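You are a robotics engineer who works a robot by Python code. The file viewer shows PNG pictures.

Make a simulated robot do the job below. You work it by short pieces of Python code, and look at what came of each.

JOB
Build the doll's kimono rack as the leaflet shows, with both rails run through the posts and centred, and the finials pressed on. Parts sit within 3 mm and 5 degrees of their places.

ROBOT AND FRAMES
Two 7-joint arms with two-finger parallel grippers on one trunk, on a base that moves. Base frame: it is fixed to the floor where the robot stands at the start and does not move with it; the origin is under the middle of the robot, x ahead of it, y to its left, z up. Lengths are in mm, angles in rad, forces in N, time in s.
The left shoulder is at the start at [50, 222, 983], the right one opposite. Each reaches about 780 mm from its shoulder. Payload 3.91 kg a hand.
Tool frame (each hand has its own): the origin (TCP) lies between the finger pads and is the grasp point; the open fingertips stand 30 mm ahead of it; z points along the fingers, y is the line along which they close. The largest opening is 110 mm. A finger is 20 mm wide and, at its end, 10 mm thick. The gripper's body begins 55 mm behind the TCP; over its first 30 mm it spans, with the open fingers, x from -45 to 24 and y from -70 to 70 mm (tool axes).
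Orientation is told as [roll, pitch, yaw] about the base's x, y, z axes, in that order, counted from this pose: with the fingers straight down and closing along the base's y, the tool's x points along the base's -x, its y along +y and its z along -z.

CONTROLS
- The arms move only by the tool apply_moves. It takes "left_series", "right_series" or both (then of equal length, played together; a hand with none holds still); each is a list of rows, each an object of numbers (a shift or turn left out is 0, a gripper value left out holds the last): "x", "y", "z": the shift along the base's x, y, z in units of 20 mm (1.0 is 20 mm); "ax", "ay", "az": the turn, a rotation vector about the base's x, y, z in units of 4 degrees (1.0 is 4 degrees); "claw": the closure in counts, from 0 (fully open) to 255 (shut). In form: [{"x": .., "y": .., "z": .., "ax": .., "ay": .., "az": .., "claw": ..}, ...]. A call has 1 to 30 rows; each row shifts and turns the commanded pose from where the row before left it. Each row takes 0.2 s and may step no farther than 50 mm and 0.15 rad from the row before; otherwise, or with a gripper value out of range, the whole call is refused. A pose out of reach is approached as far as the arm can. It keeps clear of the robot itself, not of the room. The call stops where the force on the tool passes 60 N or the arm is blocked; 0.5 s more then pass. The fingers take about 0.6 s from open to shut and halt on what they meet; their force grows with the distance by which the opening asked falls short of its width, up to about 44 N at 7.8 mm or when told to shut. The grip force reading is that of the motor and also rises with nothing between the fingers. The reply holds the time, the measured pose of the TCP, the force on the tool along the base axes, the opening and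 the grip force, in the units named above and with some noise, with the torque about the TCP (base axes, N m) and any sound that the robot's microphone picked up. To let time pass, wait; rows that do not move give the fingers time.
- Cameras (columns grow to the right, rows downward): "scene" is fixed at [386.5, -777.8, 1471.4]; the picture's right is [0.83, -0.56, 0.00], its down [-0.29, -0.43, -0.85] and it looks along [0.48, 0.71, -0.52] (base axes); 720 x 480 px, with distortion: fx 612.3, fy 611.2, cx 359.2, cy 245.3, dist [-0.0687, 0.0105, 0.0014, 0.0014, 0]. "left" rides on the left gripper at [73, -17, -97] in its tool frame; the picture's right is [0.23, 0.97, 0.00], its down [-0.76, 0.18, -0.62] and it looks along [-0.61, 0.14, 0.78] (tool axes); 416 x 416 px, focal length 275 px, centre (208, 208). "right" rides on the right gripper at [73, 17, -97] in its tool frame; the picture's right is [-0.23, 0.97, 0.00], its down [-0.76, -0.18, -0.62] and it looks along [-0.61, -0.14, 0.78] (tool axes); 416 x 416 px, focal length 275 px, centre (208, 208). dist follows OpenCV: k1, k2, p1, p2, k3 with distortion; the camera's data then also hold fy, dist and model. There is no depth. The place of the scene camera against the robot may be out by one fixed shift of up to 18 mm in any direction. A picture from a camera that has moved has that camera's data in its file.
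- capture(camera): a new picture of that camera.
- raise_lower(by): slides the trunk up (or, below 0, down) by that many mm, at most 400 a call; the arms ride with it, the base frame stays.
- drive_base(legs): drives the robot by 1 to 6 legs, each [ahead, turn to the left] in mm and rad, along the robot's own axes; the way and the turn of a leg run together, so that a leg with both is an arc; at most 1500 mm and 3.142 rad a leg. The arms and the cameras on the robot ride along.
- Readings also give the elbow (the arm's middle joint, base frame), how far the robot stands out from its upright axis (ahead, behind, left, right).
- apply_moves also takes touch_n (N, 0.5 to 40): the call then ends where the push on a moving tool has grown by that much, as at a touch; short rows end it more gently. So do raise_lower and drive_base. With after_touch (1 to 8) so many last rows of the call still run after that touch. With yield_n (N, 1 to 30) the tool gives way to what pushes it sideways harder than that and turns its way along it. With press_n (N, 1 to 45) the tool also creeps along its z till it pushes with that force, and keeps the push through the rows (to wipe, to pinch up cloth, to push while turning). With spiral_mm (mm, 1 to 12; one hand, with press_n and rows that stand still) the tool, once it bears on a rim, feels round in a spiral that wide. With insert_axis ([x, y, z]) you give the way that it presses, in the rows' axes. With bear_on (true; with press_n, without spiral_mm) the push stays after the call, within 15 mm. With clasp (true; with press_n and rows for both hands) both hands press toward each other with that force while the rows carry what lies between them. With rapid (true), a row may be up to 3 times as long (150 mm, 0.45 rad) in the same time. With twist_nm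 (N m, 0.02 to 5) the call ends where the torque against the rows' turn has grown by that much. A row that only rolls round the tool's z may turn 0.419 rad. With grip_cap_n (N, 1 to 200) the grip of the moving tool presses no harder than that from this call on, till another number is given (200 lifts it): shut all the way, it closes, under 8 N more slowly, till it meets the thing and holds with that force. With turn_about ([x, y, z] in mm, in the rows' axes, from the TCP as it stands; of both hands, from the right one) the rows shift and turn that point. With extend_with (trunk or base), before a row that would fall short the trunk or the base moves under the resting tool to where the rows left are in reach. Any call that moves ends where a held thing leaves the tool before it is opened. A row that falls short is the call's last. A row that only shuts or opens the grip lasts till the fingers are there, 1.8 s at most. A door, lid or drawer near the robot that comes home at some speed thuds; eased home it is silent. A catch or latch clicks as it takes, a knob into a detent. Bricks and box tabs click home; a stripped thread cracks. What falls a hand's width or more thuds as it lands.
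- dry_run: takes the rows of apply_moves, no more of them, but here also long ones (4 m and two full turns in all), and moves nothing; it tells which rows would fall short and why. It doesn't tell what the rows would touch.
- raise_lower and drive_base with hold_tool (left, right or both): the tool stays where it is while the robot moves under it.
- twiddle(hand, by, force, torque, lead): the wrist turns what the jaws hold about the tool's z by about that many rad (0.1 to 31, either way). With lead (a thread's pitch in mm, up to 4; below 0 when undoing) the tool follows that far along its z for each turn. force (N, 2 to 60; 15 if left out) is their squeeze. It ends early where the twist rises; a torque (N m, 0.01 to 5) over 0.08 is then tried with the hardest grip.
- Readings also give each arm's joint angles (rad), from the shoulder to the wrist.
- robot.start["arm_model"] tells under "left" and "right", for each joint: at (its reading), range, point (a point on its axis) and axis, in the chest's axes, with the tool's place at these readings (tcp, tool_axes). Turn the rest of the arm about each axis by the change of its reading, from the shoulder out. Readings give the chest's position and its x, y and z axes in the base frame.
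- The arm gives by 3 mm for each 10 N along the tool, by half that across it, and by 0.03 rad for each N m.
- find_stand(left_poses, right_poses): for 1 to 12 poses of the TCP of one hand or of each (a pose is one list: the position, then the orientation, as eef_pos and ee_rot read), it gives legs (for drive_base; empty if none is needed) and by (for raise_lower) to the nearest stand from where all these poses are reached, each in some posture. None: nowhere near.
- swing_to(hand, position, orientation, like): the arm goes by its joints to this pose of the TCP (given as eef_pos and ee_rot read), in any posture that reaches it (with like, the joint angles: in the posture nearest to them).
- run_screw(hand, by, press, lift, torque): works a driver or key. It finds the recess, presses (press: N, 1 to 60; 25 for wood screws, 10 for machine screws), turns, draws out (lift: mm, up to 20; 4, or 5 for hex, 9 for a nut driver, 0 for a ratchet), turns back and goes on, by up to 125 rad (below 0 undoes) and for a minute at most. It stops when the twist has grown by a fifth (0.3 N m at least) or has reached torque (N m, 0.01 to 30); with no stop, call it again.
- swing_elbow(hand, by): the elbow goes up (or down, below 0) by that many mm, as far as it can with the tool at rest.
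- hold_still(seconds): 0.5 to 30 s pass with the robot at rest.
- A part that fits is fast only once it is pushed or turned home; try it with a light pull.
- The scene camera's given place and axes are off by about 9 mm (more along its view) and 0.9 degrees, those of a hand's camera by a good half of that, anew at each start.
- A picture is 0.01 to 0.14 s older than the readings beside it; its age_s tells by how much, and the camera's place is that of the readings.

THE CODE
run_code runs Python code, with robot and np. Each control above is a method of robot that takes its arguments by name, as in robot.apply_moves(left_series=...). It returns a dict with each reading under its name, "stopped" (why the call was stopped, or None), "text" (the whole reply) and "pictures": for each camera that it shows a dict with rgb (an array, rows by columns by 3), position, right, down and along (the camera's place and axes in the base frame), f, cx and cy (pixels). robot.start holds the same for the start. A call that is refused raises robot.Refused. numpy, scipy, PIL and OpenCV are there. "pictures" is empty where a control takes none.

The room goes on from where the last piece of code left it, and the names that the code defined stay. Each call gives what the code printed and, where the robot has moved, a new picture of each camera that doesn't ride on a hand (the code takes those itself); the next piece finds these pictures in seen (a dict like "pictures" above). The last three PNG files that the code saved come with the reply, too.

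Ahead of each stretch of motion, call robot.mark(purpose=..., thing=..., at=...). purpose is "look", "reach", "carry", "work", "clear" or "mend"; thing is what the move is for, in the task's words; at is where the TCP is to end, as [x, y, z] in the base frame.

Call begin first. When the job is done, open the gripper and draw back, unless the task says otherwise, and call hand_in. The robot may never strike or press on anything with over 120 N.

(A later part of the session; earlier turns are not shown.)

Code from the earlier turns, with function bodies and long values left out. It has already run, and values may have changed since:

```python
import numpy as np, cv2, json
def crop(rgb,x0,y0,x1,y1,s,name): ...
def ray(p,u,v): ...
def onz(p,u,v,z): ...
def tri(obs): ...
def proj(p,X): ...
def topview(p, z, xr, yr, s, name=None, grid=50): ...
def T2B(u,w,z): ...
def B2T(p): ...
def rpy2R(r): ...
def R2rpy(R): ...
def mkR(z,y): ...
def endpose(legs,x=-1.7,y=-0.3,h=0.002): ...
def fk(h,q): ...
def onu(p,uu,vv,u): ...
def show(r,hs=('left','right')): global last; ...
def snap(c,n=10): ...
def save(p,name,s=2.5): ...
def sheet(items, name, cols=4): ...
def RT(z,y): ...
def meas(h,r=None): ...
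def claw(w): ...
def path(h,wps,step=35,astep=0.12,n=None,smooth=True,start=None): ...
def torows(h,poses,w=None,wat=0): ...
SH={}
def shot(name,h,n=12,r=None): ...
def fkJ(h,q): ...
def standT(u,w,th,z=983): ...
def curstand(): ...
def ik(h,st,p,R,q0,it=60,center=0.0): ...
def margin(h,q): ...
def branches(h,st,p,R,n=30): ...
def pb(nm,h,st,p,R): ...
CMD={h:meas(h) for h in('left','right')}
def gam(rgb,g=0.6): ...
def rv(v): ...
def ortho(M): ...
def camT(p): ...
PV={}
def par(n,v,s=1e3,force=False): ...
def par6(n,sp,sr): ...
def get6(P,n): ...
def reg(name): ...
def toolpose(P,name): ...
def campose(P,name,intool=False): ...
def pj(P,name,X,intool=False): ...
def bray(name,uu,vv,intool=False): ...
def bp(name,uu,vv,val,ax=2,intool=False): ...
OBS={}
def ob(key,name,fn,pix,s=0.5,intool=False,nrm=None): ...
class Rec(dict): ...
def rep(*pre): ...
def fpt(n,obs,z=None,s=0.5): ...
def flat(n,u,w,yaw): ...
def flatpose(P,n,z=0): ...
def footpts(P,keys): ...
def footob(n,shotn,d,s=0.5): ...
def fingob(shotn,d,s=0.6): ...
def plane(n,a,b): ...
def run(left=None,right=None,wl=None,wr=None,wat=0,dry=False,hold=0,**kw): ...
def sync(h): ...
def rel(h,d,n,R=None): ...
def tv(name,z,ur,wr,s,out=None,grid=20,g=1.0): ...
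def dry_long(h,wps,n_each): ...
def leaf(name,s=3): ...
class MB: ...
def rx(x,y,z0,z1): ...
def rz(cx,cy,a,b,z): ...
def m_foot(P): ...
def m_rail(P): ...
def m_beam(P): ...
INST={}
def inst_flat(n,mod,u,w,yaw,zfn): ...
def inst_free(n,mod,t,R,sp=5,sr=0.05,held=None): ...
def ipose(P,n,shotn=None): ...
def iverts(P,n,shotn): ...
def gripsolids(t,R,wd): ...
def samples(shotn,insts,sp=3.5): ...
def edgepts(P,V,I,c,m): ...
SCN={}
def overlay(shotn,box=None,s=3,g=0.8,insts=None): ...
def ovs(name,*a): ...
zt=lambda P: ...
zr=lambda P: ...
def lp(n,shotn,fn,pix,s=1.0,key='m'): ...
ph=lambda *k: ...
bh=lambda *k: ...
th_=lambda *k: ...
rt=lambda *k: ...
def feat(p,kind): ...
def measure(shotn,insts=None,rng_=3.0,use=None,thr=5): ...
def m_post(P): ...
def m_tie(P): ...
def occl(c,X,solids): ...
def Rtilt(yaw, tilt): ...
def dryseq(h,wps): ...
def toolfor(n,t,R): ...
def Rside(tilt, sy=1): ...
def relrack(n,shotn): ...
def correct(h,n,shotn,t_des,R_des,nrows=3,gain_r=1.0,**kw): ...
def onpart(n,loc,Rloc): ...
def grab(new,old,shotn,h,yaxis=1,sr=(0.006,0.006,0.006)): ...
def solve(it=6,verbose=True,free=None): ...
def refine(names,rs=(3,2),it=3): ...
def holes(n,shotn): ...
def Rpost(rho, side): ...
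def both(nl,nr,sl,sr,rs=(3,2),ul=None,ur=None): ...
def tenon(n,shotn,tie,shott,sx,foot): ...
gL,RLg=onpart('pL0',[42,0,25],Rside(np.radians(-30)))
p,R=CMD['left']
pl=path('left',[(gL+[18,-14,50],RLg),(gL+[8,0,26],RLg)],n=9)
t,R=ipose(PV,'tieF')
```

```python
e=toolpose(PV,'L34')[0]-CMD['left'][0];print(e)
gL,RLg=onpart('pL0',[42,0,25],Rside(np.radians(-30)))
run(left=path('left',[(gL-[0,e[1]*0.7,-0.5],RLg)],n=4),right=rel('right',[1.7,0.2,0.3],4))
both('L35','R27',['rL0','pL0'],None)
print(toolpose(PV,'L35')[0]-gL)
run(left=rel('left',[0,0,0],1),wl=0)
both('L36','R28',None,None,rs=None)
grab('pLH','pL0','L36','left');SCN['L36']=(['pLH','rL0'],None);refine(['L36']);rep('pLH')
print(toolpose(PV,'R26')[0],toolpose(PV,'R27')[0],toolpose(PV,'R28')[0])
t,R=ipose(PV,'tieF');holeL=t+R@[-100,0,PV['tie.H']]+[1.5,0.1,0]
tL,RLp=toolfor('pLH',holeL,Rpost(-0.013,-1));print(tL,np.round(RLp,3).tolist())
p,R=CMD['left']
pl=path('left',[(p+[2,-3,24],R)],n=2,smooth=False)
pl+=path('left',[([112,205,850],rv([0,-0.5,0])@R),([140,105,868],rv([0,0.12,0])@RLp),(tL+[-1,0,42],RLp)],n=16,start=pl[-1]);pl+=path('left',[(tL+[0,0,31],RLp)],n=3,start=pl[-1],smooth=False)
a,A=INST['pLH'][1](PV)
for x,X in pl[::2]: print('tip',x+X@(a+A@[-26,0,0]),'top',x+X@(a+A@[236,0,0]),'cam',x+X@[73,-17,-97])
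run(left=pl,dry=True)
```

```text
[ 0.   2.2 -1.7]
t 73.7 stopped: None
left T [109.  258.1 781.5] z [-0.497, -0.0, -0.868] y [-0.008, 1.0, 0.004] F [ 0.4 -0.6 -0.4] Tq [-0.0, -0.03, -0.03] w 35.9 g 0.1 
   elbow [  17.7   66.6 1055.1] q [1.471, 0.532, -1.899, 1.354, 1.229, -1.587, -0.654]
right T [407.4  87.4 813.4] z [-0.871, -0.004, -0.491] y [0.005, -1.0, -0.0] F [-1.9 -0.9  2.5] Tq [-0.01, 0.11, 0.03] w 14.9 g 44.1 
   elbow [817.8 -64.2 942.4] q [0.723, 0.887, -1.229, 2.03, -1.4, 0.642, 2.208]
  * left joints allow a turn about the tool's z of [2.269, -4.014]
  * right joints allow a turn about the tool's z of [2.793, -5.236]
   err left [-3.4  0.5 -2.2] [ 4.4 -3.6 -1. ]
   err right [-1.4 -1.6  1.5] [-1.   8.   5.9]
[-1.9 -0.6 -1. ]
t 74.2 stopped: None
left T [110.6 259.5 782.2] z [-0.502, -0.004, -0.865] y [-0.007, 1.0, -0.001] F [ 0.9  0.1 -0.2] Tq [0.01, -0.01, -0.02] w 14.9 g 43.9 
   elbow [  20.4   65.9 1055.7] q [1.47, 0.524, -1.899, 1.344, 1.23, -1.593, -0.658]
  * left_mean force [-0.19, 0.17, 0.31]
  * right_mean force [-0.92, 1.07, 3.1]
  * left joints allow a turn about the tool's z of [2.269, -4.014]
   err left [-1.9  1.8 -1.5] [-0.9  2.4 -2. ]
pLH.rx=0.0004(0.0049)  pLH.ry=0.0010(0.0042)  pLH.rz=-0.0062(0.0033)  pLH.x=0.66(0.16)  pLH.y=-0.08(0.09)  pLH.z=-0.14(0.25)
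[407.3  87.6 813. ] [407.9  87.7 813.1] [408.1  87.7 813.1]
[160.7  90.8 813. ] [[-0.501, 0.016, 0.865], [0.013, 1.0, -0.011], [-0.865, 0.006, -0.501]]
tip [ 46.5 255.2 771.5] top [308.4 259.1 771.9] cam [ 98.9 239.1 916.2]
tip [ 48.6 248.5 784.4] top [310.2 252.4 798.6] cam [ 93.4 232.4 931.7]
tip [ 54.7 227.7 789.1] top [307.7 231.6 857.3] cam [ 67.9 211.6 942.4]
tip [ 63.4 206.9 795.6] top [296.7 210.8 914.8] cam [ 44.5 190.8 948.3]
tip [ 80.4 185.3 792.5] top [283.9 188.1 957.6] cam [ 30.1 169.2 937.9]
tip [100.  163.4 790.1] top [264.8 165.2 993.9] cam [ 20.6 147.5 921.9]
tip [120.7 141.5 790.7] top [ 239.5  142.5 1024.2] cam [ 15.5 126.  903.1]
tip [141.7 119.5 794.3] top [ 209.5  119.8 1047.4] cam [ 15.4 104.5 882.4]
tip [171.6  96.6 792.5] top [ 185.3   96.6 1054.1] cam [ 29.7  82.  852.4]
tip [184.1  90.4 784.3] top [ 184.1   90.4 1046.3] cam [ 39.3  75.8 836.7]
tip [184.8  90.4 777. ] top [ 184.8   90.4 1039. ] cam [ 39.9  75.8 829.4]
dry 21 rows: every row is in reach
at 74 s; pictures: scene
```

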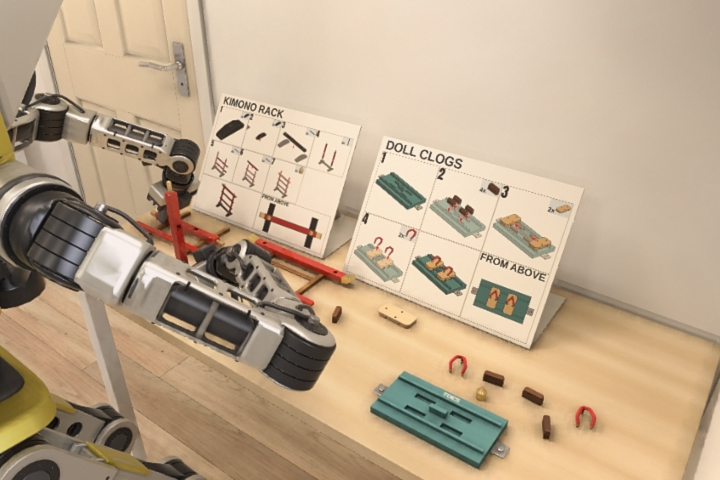

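```python
robot.mark(purpose='carry',thing='left post into the tie bar and foot',at=list(map(float,T2B(*tL))))
run(left=pl)
inst_flat('AF3','foot',384.2,88.1,-0.012,zt);inst_flat('tieG','tie',284.1,89.1,-0.012,lambda P:P['zt']+P['foot.H'])
both('L37','R29',['pLH','tieG','BF','AF3','rL0','pRH','rR0'],['pRH','tieG','AF3','BF','rL0','pLH'],rs=(3,2,1.5))
rep('tieG','AF3','BF','pLH')
def report2(tie,sl):
    t,R=ipose(PV,tie);print('left hole - foot',np.round(t+R@[-100,0,0]-ipose(PV,'BF')[0],2).tolist());return tenon('pLH',sl,tie,None,-1,'BF')
report2('tieG','L37')
ovs('a.png',('L37',(110,0,330,140),7,0.6),('R29',(130,60,290,200),6))
```

```text
t 78.8 stopped: None
left T [159.9  91.8 844.4] z [0.865, -0.012, -0.502] y [0.016, 1.0, 0.004] F [-0.3 -0.5 -0.9] Tq [-0.02, 0.01, 0.01] w 14.9 g 43.8 
   elbow [-137.8 -137.3 1056. ] q [1.037, 1.403, -1.506, 1.941, 2.508, -0.887, -1.676]
  * left joints allow a turn about the tool's z of [1.396, -4.887]
   err left [-0.8  1.   0.4] [-1.5  0.6 -0.5]
tieG.u=283.94(0.16)  tieG.w=88.63(0.13)  tieG.yaw=-0.0114(0.0007)
AF3.u=384.18(0.22)  AF3.w=87.82(0.17)  AF3.yaw=-0.0114(0.0027)
BF.u=184.91(0.12)  BF.w=90.48(0.10)  BF.yaw=-0.0129(0.0005)
pLH.rx=0.0027(0.0046)  pLH.ry=-0.0001(0.0038)  pLH.rz=-0.0030(0.0030)  pLH.x=0.67(0.15)  pLH.y=-0.09(0.08)  pLH.z=-0.20(0.22)
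left hole - foot [-0.97, -0.71, 19.7]
tip-hole [-0.61, 0.77, 4.94] tip-foot [-1.58, 0.05] lean [-0.0008, 0.0012] yaw -0.0151
at 79 s; pictures: scene, a.png
```

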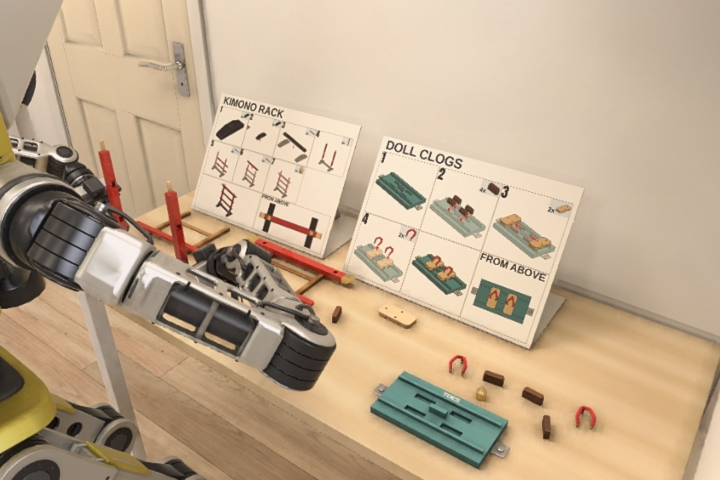

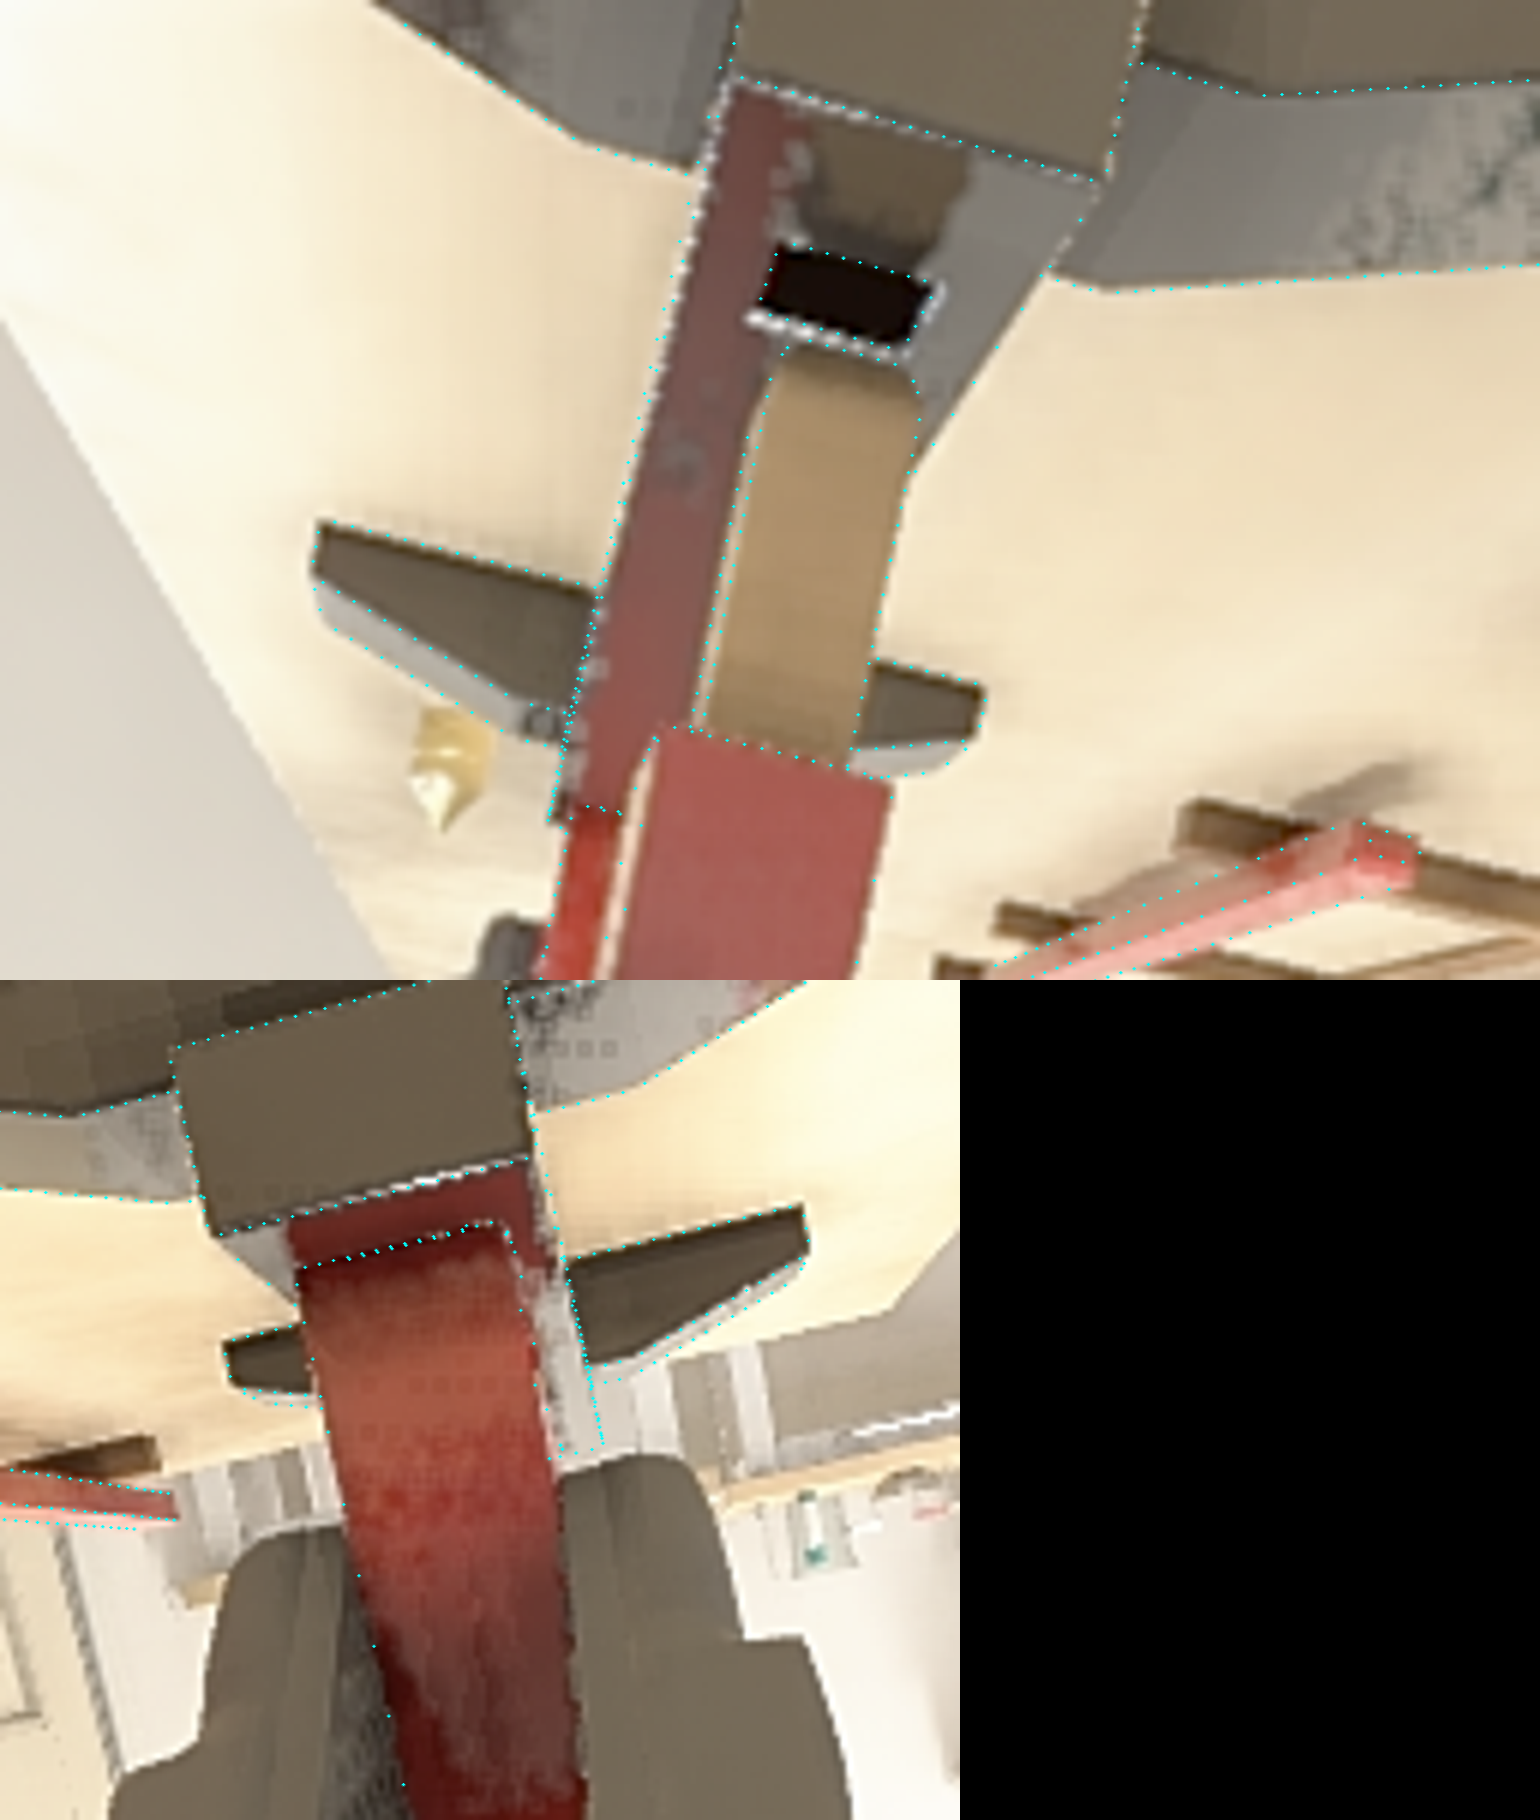

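```python
robot.mark(purpose='work',thing='left post, pressed into the foot',at=list(map(float,T2B(*tL))))
p,R=CMD['left']
pl=path('left',[(p+[0.7,-0.4,-3.5],R)],n=2,smooth=False);pl+=path('left',[(p+[1.3,-0.1,-14],R)],n=5,start=pl[-1],smooth=False);pl+=path('left',[(p+[1.3,-0.1,-34],R)],n=9,start=pl[-1],smooth=False)
pr=rel('right',[0.8,0,0],4)
r=run(left=pl,right=pr,touch_n=8)
both('L38','R30',['pLH','tieG','BF','AF3','rL0','pRH','rR0'],['pRH','tieG','AF3','BF','rL0','pLH'],rs=None)
print(toolpose(PV,'L38')[0]-tL)
ovs('a.png',('L38',(50,0,380,200),5))
```

```text
t 80.6 stopped: stopped in row 7 (left hand): the force on the tool changed by as much as was asked; the commanded pose now lies on the row's line, as far along as the tool got
left T [160.4  91.4 837. ] z [0.865, -0.008, -0.502] y [0.012, 1.0, 0.005] F [-0.6 -0.2  0.3] Tq [-0.02, 0.05, 0.03] w 14.9 g 44.3 
   elbow [-137.8 -133.9 1051.8] q [1.021, 1.393, -1.506, 1.934, 2.505, -0.876, -1.686]
right T [407.8  87.4 813.4] z [-0.871, -0.001, -0.491] y [0.002, -1.0, -0.001] F [-0.1  0.1  1.2] Tq [-0.0, 0.05, 0.02] w 14.9 g 44.3 
   elbow [815.5 -64.2 942.5] q [0.723, 0.888, -1.229, 2.032, -1.403, 0.641, 2.211]
  * left joints allow a turn about the tool's z of [1.396, -4.887]
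  * right joints allow a turn about the tool's z of [2.793, -5.236]
  * stopped in row 7 (left hand) the force on the tool changed by as much as was asked; the commanded pose now lies on the row's line, as far along as the tool got
   err left [-1.6  0.7 27. ] [-1.   0.6  3.4]
   err right [-1.7 -1.6  1.5] [0.  8.  2.1]
[-0.4  0.3 24.5]
at 81 s; pictures: scene, a.png
```

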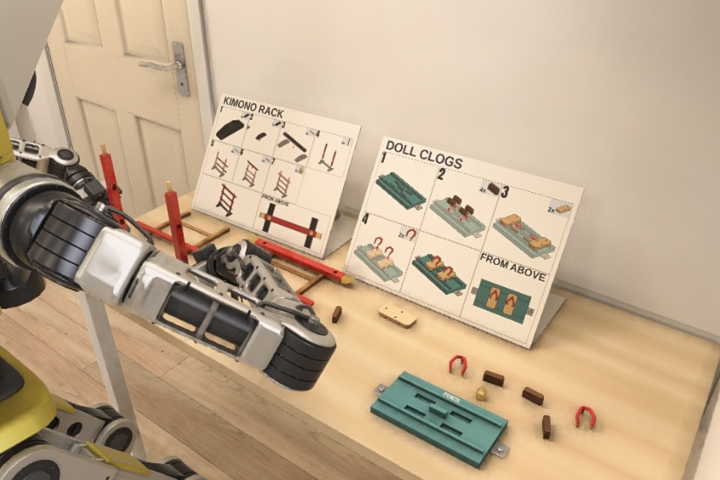

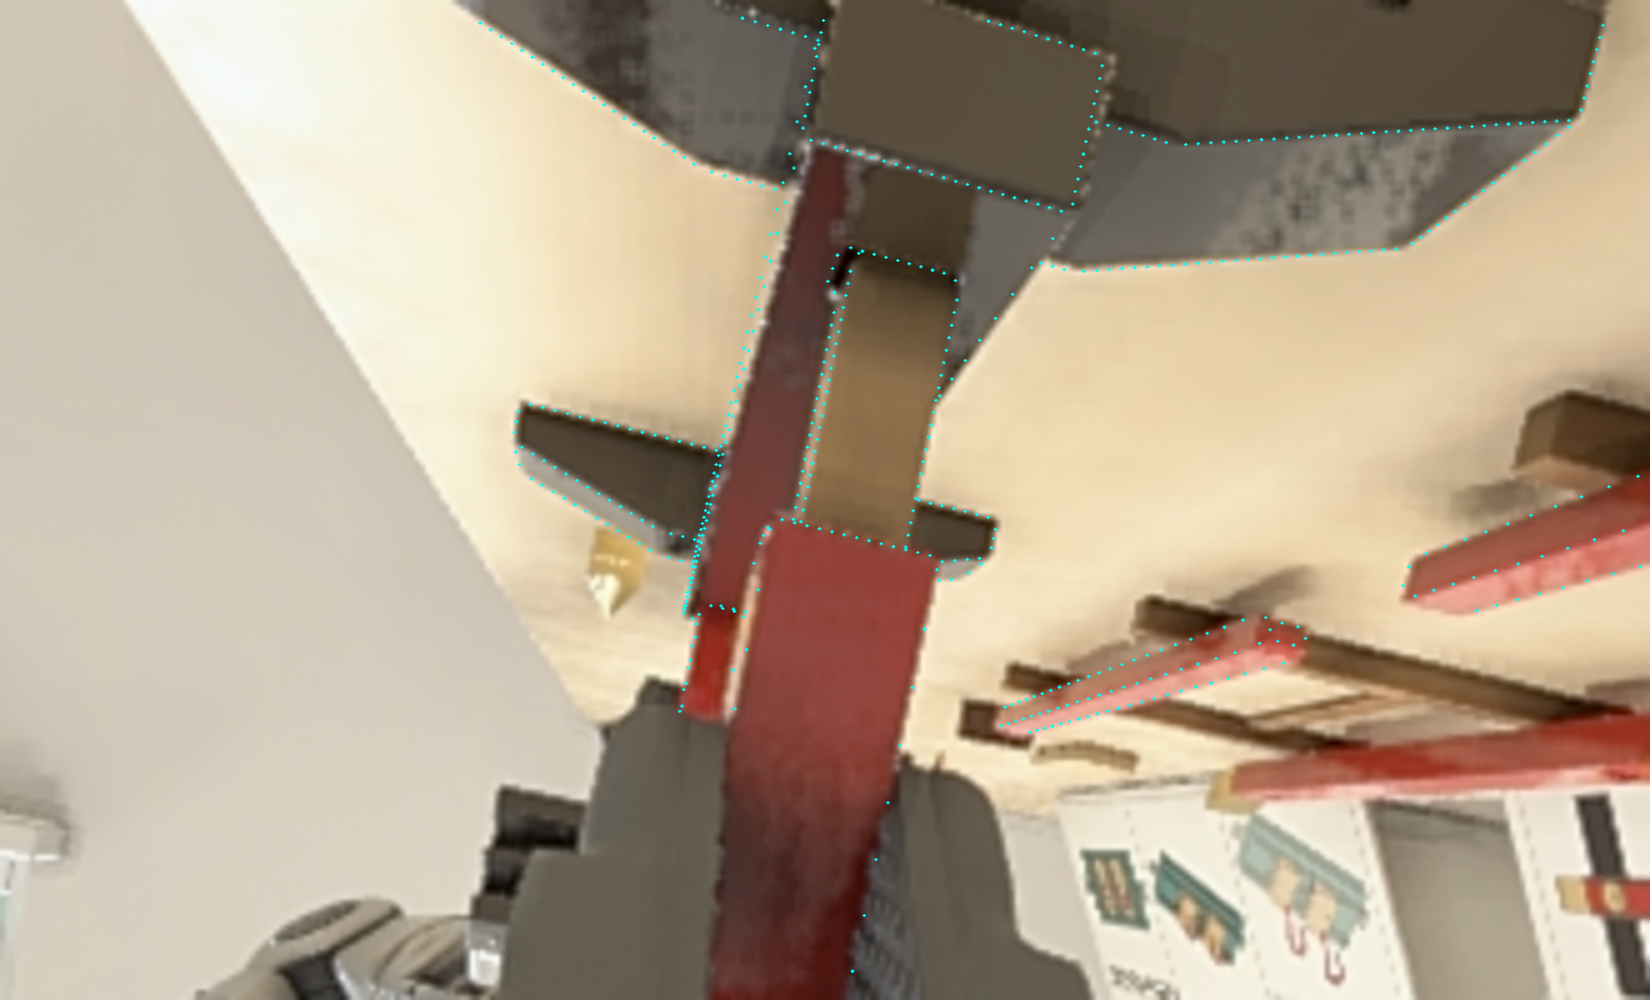

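```python
inst_flat('tieI','tie',284.1,88.9,-0.0125,lambda P:P['zt']+P['foot.H'])
SCN['L38']=(['pLH','tieI','BF','AF3','rL0','pRH','rR0'],None);SCN['R30']=(['pRH','tieI','AF3','BF','rL0','pLH'],None)
refine(['L38','R30'],(2.5,1.5));rep('tieI','pLH');report2('tieI','L38')
ovs('a.png',('L38',(195,20,285,80),14,0.5))
```

```text
tieI.u=284.02(0.14)  tieI.w=88.98(0.12)  tieI.yaw=-0.0136(0.0007)
pLH.rx=0.0054(0.0043)  pLH.ry=-0.0007(0.0036)  pLH.rz=-0.0011(0.0028)  pLH.x=0.67(0.14)  pLH.y=-0.10(0.08)  pLH.z=-0.20(0.21)
left hole - foot [-0.9, -0.11, 19.67]
tip-hole [0.23, 0.31, -1.47] tip-foot [-0.67, 0.2] lean [0.001, 0.001] yaw -0.0173
at 81 s; pictures: a.png
```

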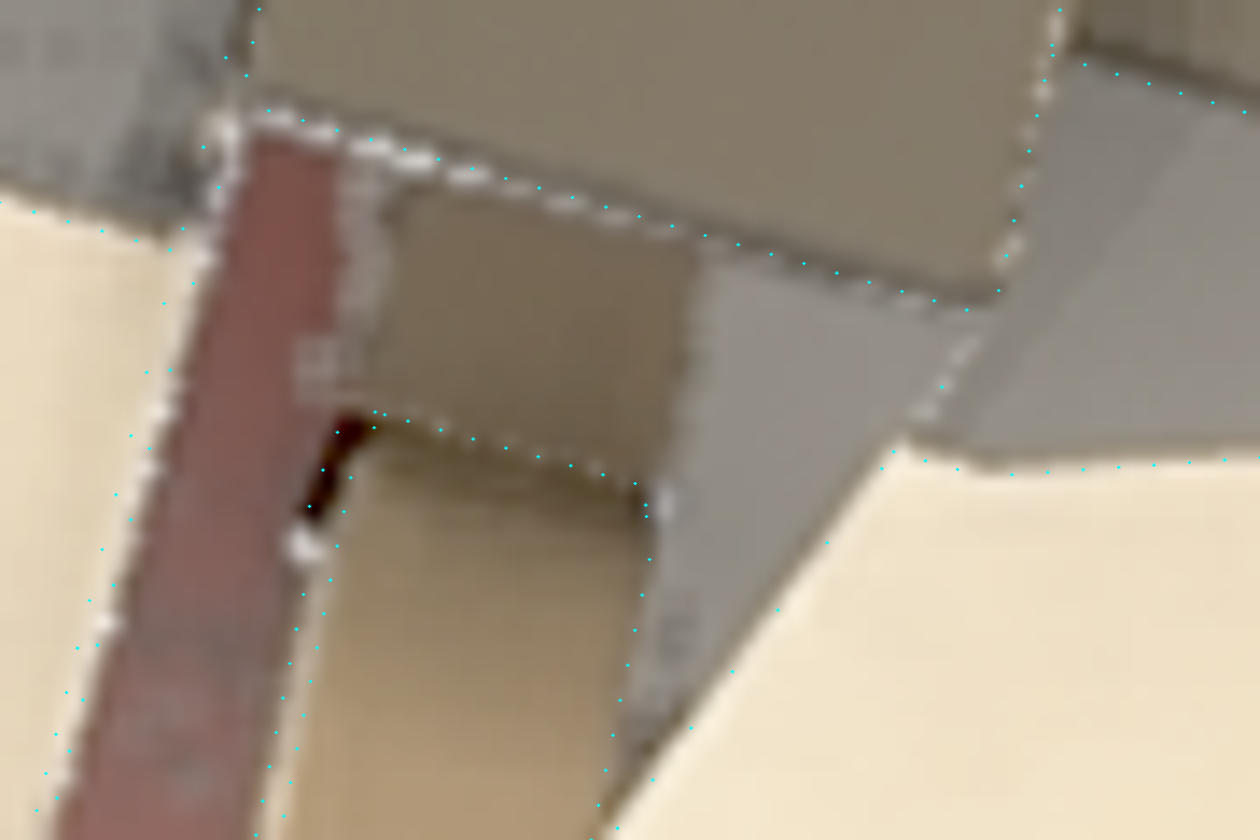

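```python
p,R=CMD['left']
pl=path('left',[(p+[-0.2,-0.5,0],R)],n=1,smooth=False);pl+=path('left',[(p+[-0.2,-0.5,-6],R)],n=4,start=pl[-1],smooth=False);pl+=path('left',[(p+[0.2,-0.4,-27],R)],n=11,start=pl[-1],smooth=False)
r=run(left=pl,touch_n=12)
both('L39','R31',['pLH','tieI','BF','AF3','rL0','pRH','rR0'],['pRH','tieI','AF3','BF','rL0','pLH'],rs=None)
print(toolpose(PV,'L39')[0]-tL)
ovs('a.png',('L39',(50,0,380,200),5))
```

```text
t 84.0 stopped: None
left T [159.7  90.3 813.8] z [0.867, -0.008, -0.498] y [0.013, 1.0, 0.006] F [-1.1  0.8  7. ] Tq [0.02, -0.07, 0.01] w 14.9 g 44.3 
   elbow [-133.8 -128.9 1045.4] q [0.963, 1.356, -1.515, 1.885, 2.522, -0.853, -1.763]
  * left joints allow a turn about the tool's z of [1.222, -4.887]
   err left [-0.9 -0.7  3.8] [ 1.4 -4.  -0.4]
[-0.  -0.3  0.4]
at 84 s; pictures: scene, a.png
```

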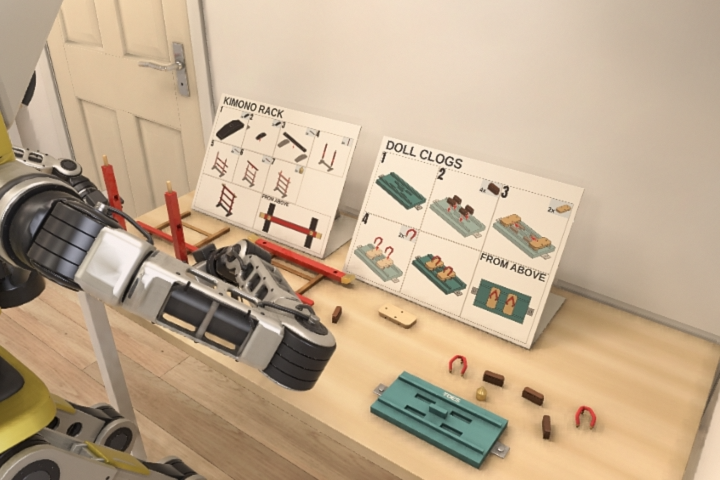

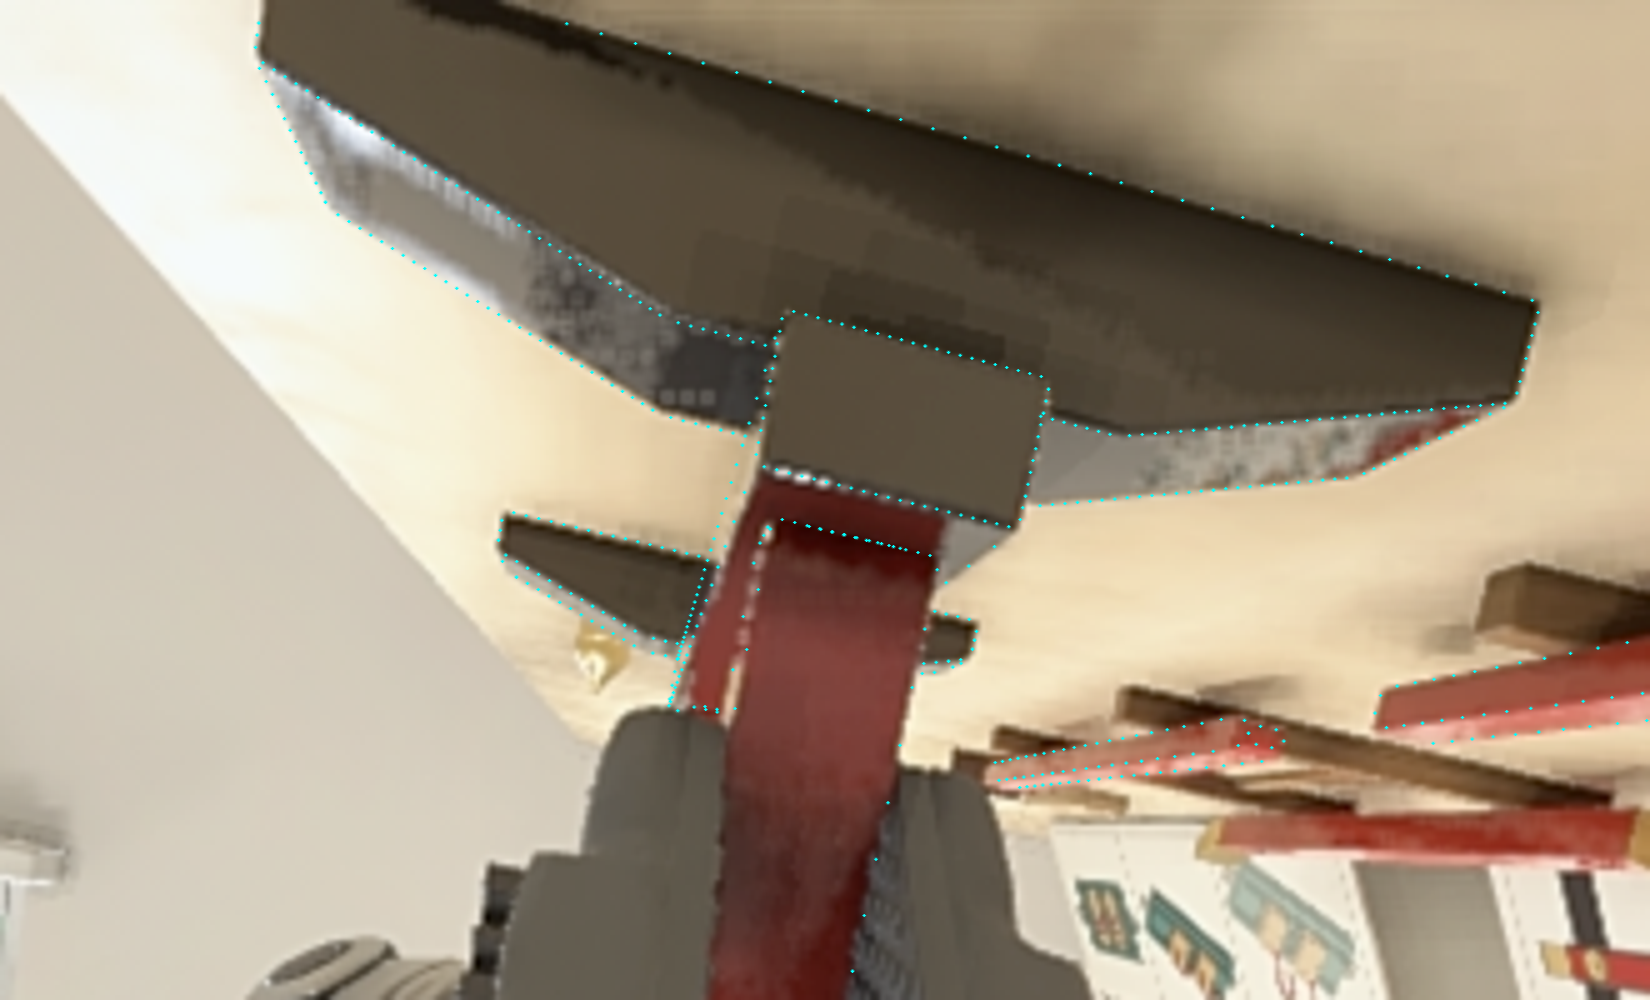

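```python
r=run(left=rel('left',[0,0,-5],3),hold=2)
both('L40','R32',None,None,rs=None);print(toolpose(PV,'L40')[0]-tL)
robot.mark(purpose='clear',thing='left post',at=list(map(float,T2B(95,110,850))))
run(left=rel('left',[0,0,8],2))
both('L41','R33',None,None,rs=None)
p,R=CMD['left']
pl=[(p,R)]*2+path('left',[(p+[-38,0,10],R),(p+[-70,6,22],rv([0,0.1,0])@R)],n=5)
run(left=pl,wl=40)
both('L42','R34',None,None,rs=None)
inst_flat('tieJ','tie',284.2,88.9,-0.0125,lambda P:P['zt']+P['foot.H']);inst_flat('BF2','foot',184.5,90.2,-0.013,zt)
def standing(n,tie,sx,side,lean=0.01):
    inst_free(n,'post',[0,0,0],np.eye(3),sp=(0.3,0.3,0.15),sr=(lean,lean,0.015))
    def f(P):
        t,R=INST[tie][1](P);d,D=get6(P,n);return t+R@[sx*P['S']/2,0,P['tie.H']]+d,D@R@Rpost(0,side)
    INST[n]=('post',f,None)
standing('pLS','tieJ',-1,-1)
SCN['L42']=(['pLS','tieJ','BF2','AF3','rL0','pRH','rR0','beam0'],None);SCN['R34']=(['pRH','tieJ','AF3','BF2','rL0','pLS'],None)
refine(['L42','R34'],(3,2));rep('tieJ','BF2','pLS')
sc=snap('scene');sc['cam']='scene';sc['reading']=SH['L42']['reading'];sc['other']='R34';SH['S2']=sc;reg('S2');SCN['S2']=(['pLS','pRH','tieJ','BF2','rL0'],None)
ovs('a.png',('L42',None,3),('S2',(80,140,260,290),6))
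```

```text
t 85.1 stopped: None
left T [159.3  90.7 813.5] z [0.87, -0.01, -0.492] y [0.015, 1.0, 0.005] F [-2.4 -2.6 19.1] Tq [-0.15, -0.14, -0.05] w 14.9 g 44.4 
   elbow [-134.5 -126.5 1040.5] q [0.956, 1.351, -1.511, 1.871, 2.536, -0.864, -1.777]
  * left_mean force [-3.83, 2.13, 19.61]
  * right_mean force [0.45, -0.33, 0.37]
  * left joints allow a turn about the tool's z of [1.222, -5.061]
   err left [-1.2 -0.4  8.5] [  0.7 -11.   -2.3]
[-0.7  0.5  0.5]
t 85.7 stopped: None
left T [159.9  90.6 813.9] z [0.865, -0.008, -0.501] y [0.013, 1.0, 0.006] F [0.8 0.4 0.5] Tq [-0.03, -0.01, 0.02] w 14.9 g 43.8 
   elbow [-134.3 -125.8 1042.7] q [0.962, 1.358, -1.51, 1.887, 2.519, -0.855, -1.756]
  * left joints allow a turn about the tool's z of [1.222, -4.887]
   err left [-0.7 -0.5  0.9] [ 1.  -1.  -0.3]
t 87.8 stopped: None
left T [ 88.7  95.5 835.2] z [0.809, -0.006, -0.588] y [0.012, 1.0, 0.007] F [-0.1 -0.1  0.2] Tq [0.02, 0.02, -0.01] w 39.9 g 0.1 
   elbow [-140.1 -153.6 1060.5] q [1.004, 1.475, -1.44, 1.812, 2.464, -1.049, -1.726]
  * left joints allow a turn about the tool's z of [1.222, -4.712]
   err left [-1.8 -1.5  0.2] [3.8 2.9 0.3]
tieJ.u=284.29(0.19)  tieJ.w=89.24(0.13)  tieJ.yaw=-0.0129(0.0008)
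BF2.u=184.05(0.25)  BF2.w=90.75(0.17)  BF2.yaw=-0.0246(0.0037)
pLS.rx=0.0028(0.0023)  pLS.ry=-0.0011(0.0088)  pLS.rz=-0.0056(0.0090)  pLS.x=0.26(0.27)  pLS.y=-0.25(0.11)  pLS.z=0.1838(0.1039)
at 88 s; pictures: scene, a.png
```

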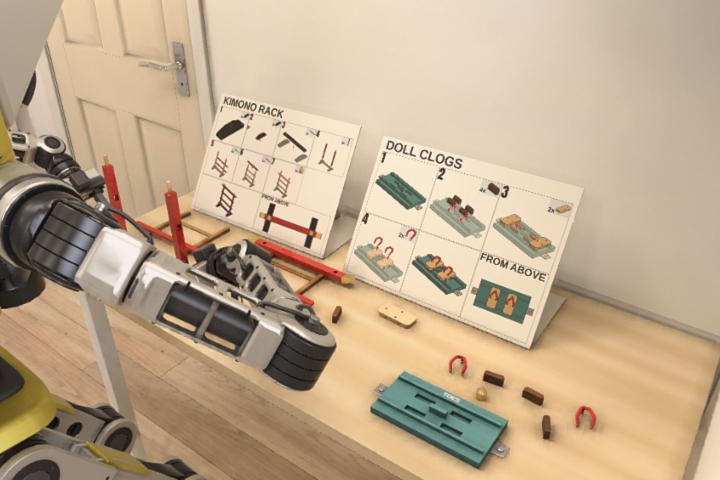

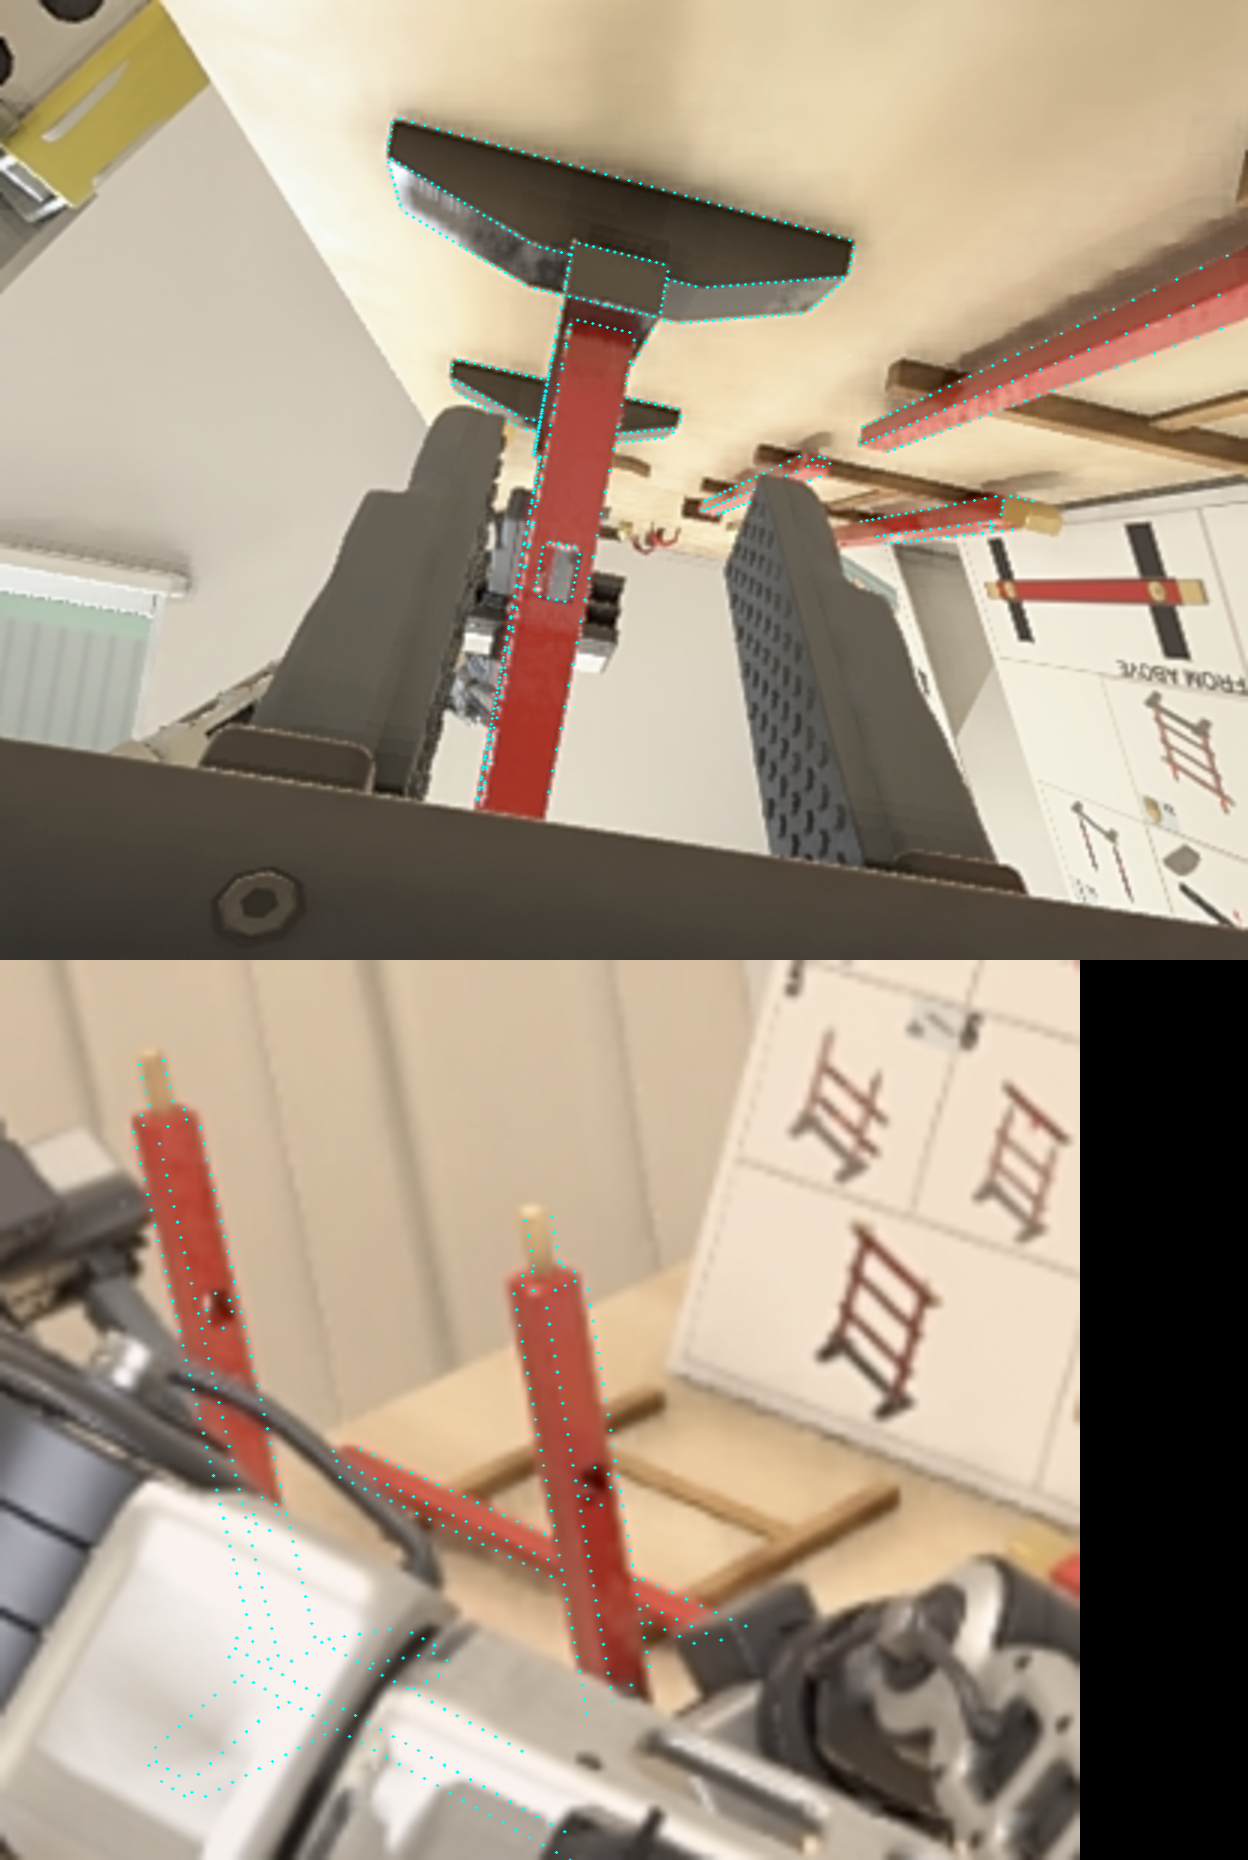

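```python
gR,RRg=onpart('rL0',[-125+15.5-19.7,0,0],Rside(np.radians(20)));gR[2]=775.6;print(gR)
robot.mark(purpose='reach',thing='first rail',at=list(map(float,T2B(*gR))))
pl=path('left',[(gR+[-2,-25,45],rv([0,-0.1,0])@RRg),(gR+[-2,0,30],RRg)],n=7);pl+=path('left',[(gR+[-1,0,16],RRg)],n=2,start=pl[-1],smooth=False)
t=run(left=pl,dry=True)
if 'fall short' not in t:
    run(left=pl,wl=32)
    both('L43','R35',['rL0','pLS','tieJ','BF2','AF3','rR0'],['pRH','tieJ','AF3','BF2','rL0','pLS'])
    rep('rail','rL0','pLS','rest');print(toolpose(PV,'L43')[0]-CMD['left'][0])
    ovs('a.png',('L43',None,3.5))
```

```text
[ 44.5 206.5 775.6]
dry 9 rows: every row is in reach
t 90.0 stopped: None
left T [ 43.8 205.  792.5] z [0.345, 0.003, -0.939] y [-0.003, 1.0, 0.002] F [0.9 1.3 0.2] Tq [0.04, -0.04, -0.02] w 31.6 g 0.1 
   elbow [-109.3  -61.8 1041.4] q [1.236, 1.136, -1.504, 1.504, 1.792, -1.206, -1.29]
  * left joints allow a turn about the tool's z of [1.745, -4.363]
   err left [ 0.3 -1.6  0.9] [ 1.9 -2.9 -6. ]
{'epLS@L43': 2.4, 'etieJ@L43': 1.8}
rail.L=249.88(0.16)  rail.a=5.95(0.01)  rail.b=3.73(0.01)  rail.ca=1.68(0.04)  rail.cl=4.18(0.13)
rL0.u=173.72(0.13)  rL0.w=207.73(0.10)  rL0.yaw=0.0095(0.0005)
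pLS.rx=0.0033(0.0022)  pLS.ry=-0.0016(0.0088)  pLS.rz=-0.0072(0.0087)  pLS.x=0.38(0.23)  pLS.y=-0.26(0.10)  pLS.z=0.1847(0.0993)
rest.h=9.83(0.04)
[ 0.3 -1.6  0.3]
at 90 s; pictures: scene, a.png
```

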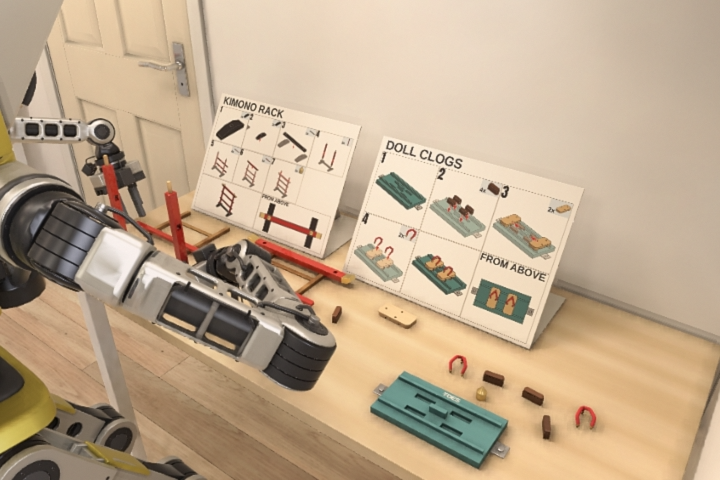

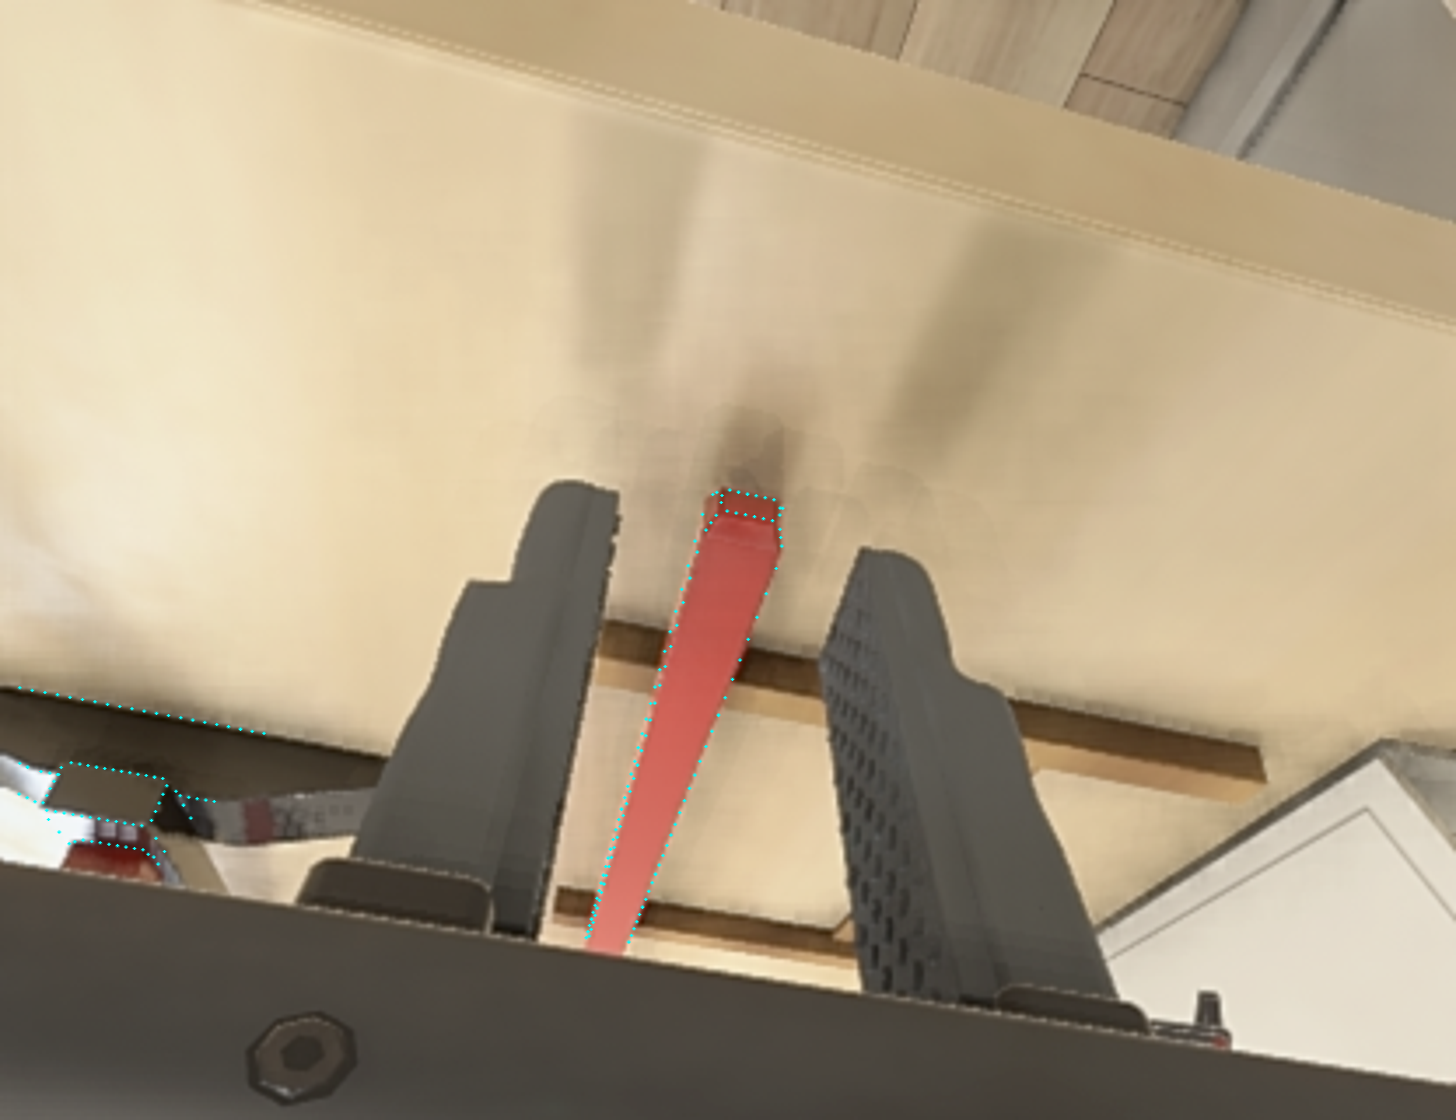

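```python
run(left=path('left',[(gR+[-0.3,1.0,0.2],RRg)],n=3,smooth=False))
both('L44','R36',['rL0'],['pRH','tieJ','AF3','BF2','rL0','pLS'])
def corner(shotn,n,sx):
    t,R=toolpose(PV,shotn);a,A=ipose(PV,n,shotn);c=A.T@(t+R@[-10,0,30]-a);c2=t+R@[10,0,30];print('leading corner from the tail',round(125-sx*c[0],2),'side',round(c[1],2),'z',round(c[2],2),'low corner z',round(c2[2],1))
corner('L44','rL0',-1)
```

```text
t 91.0 stopped: None
left T [ 44.5 205.8 776.5] z [0.348, 0.002, -0.938] y [-0.002, 1.0, 0.001] F [-0.6  0.9 -0.4] Tq [0.01, -0.03, 0.01] w 31.6 g 0.0 
   elbow [-105.9  -57.2 1036.6] q [1.206, 1.115, -1.508, 1.475, 1.789, -1.176, -1.307]
  * left joints allow a turn about the tool's z of [1.571, -4.363]
   err left [ 0.3 -1.7  0.7] [ 1.  -5.9 -7.4]
{'etieJ@R36': 1.7}
leading corner from the tail 15.89 side -0.01 z -1.94 low corner z 745.5
at 91 s; pictures: scene
```

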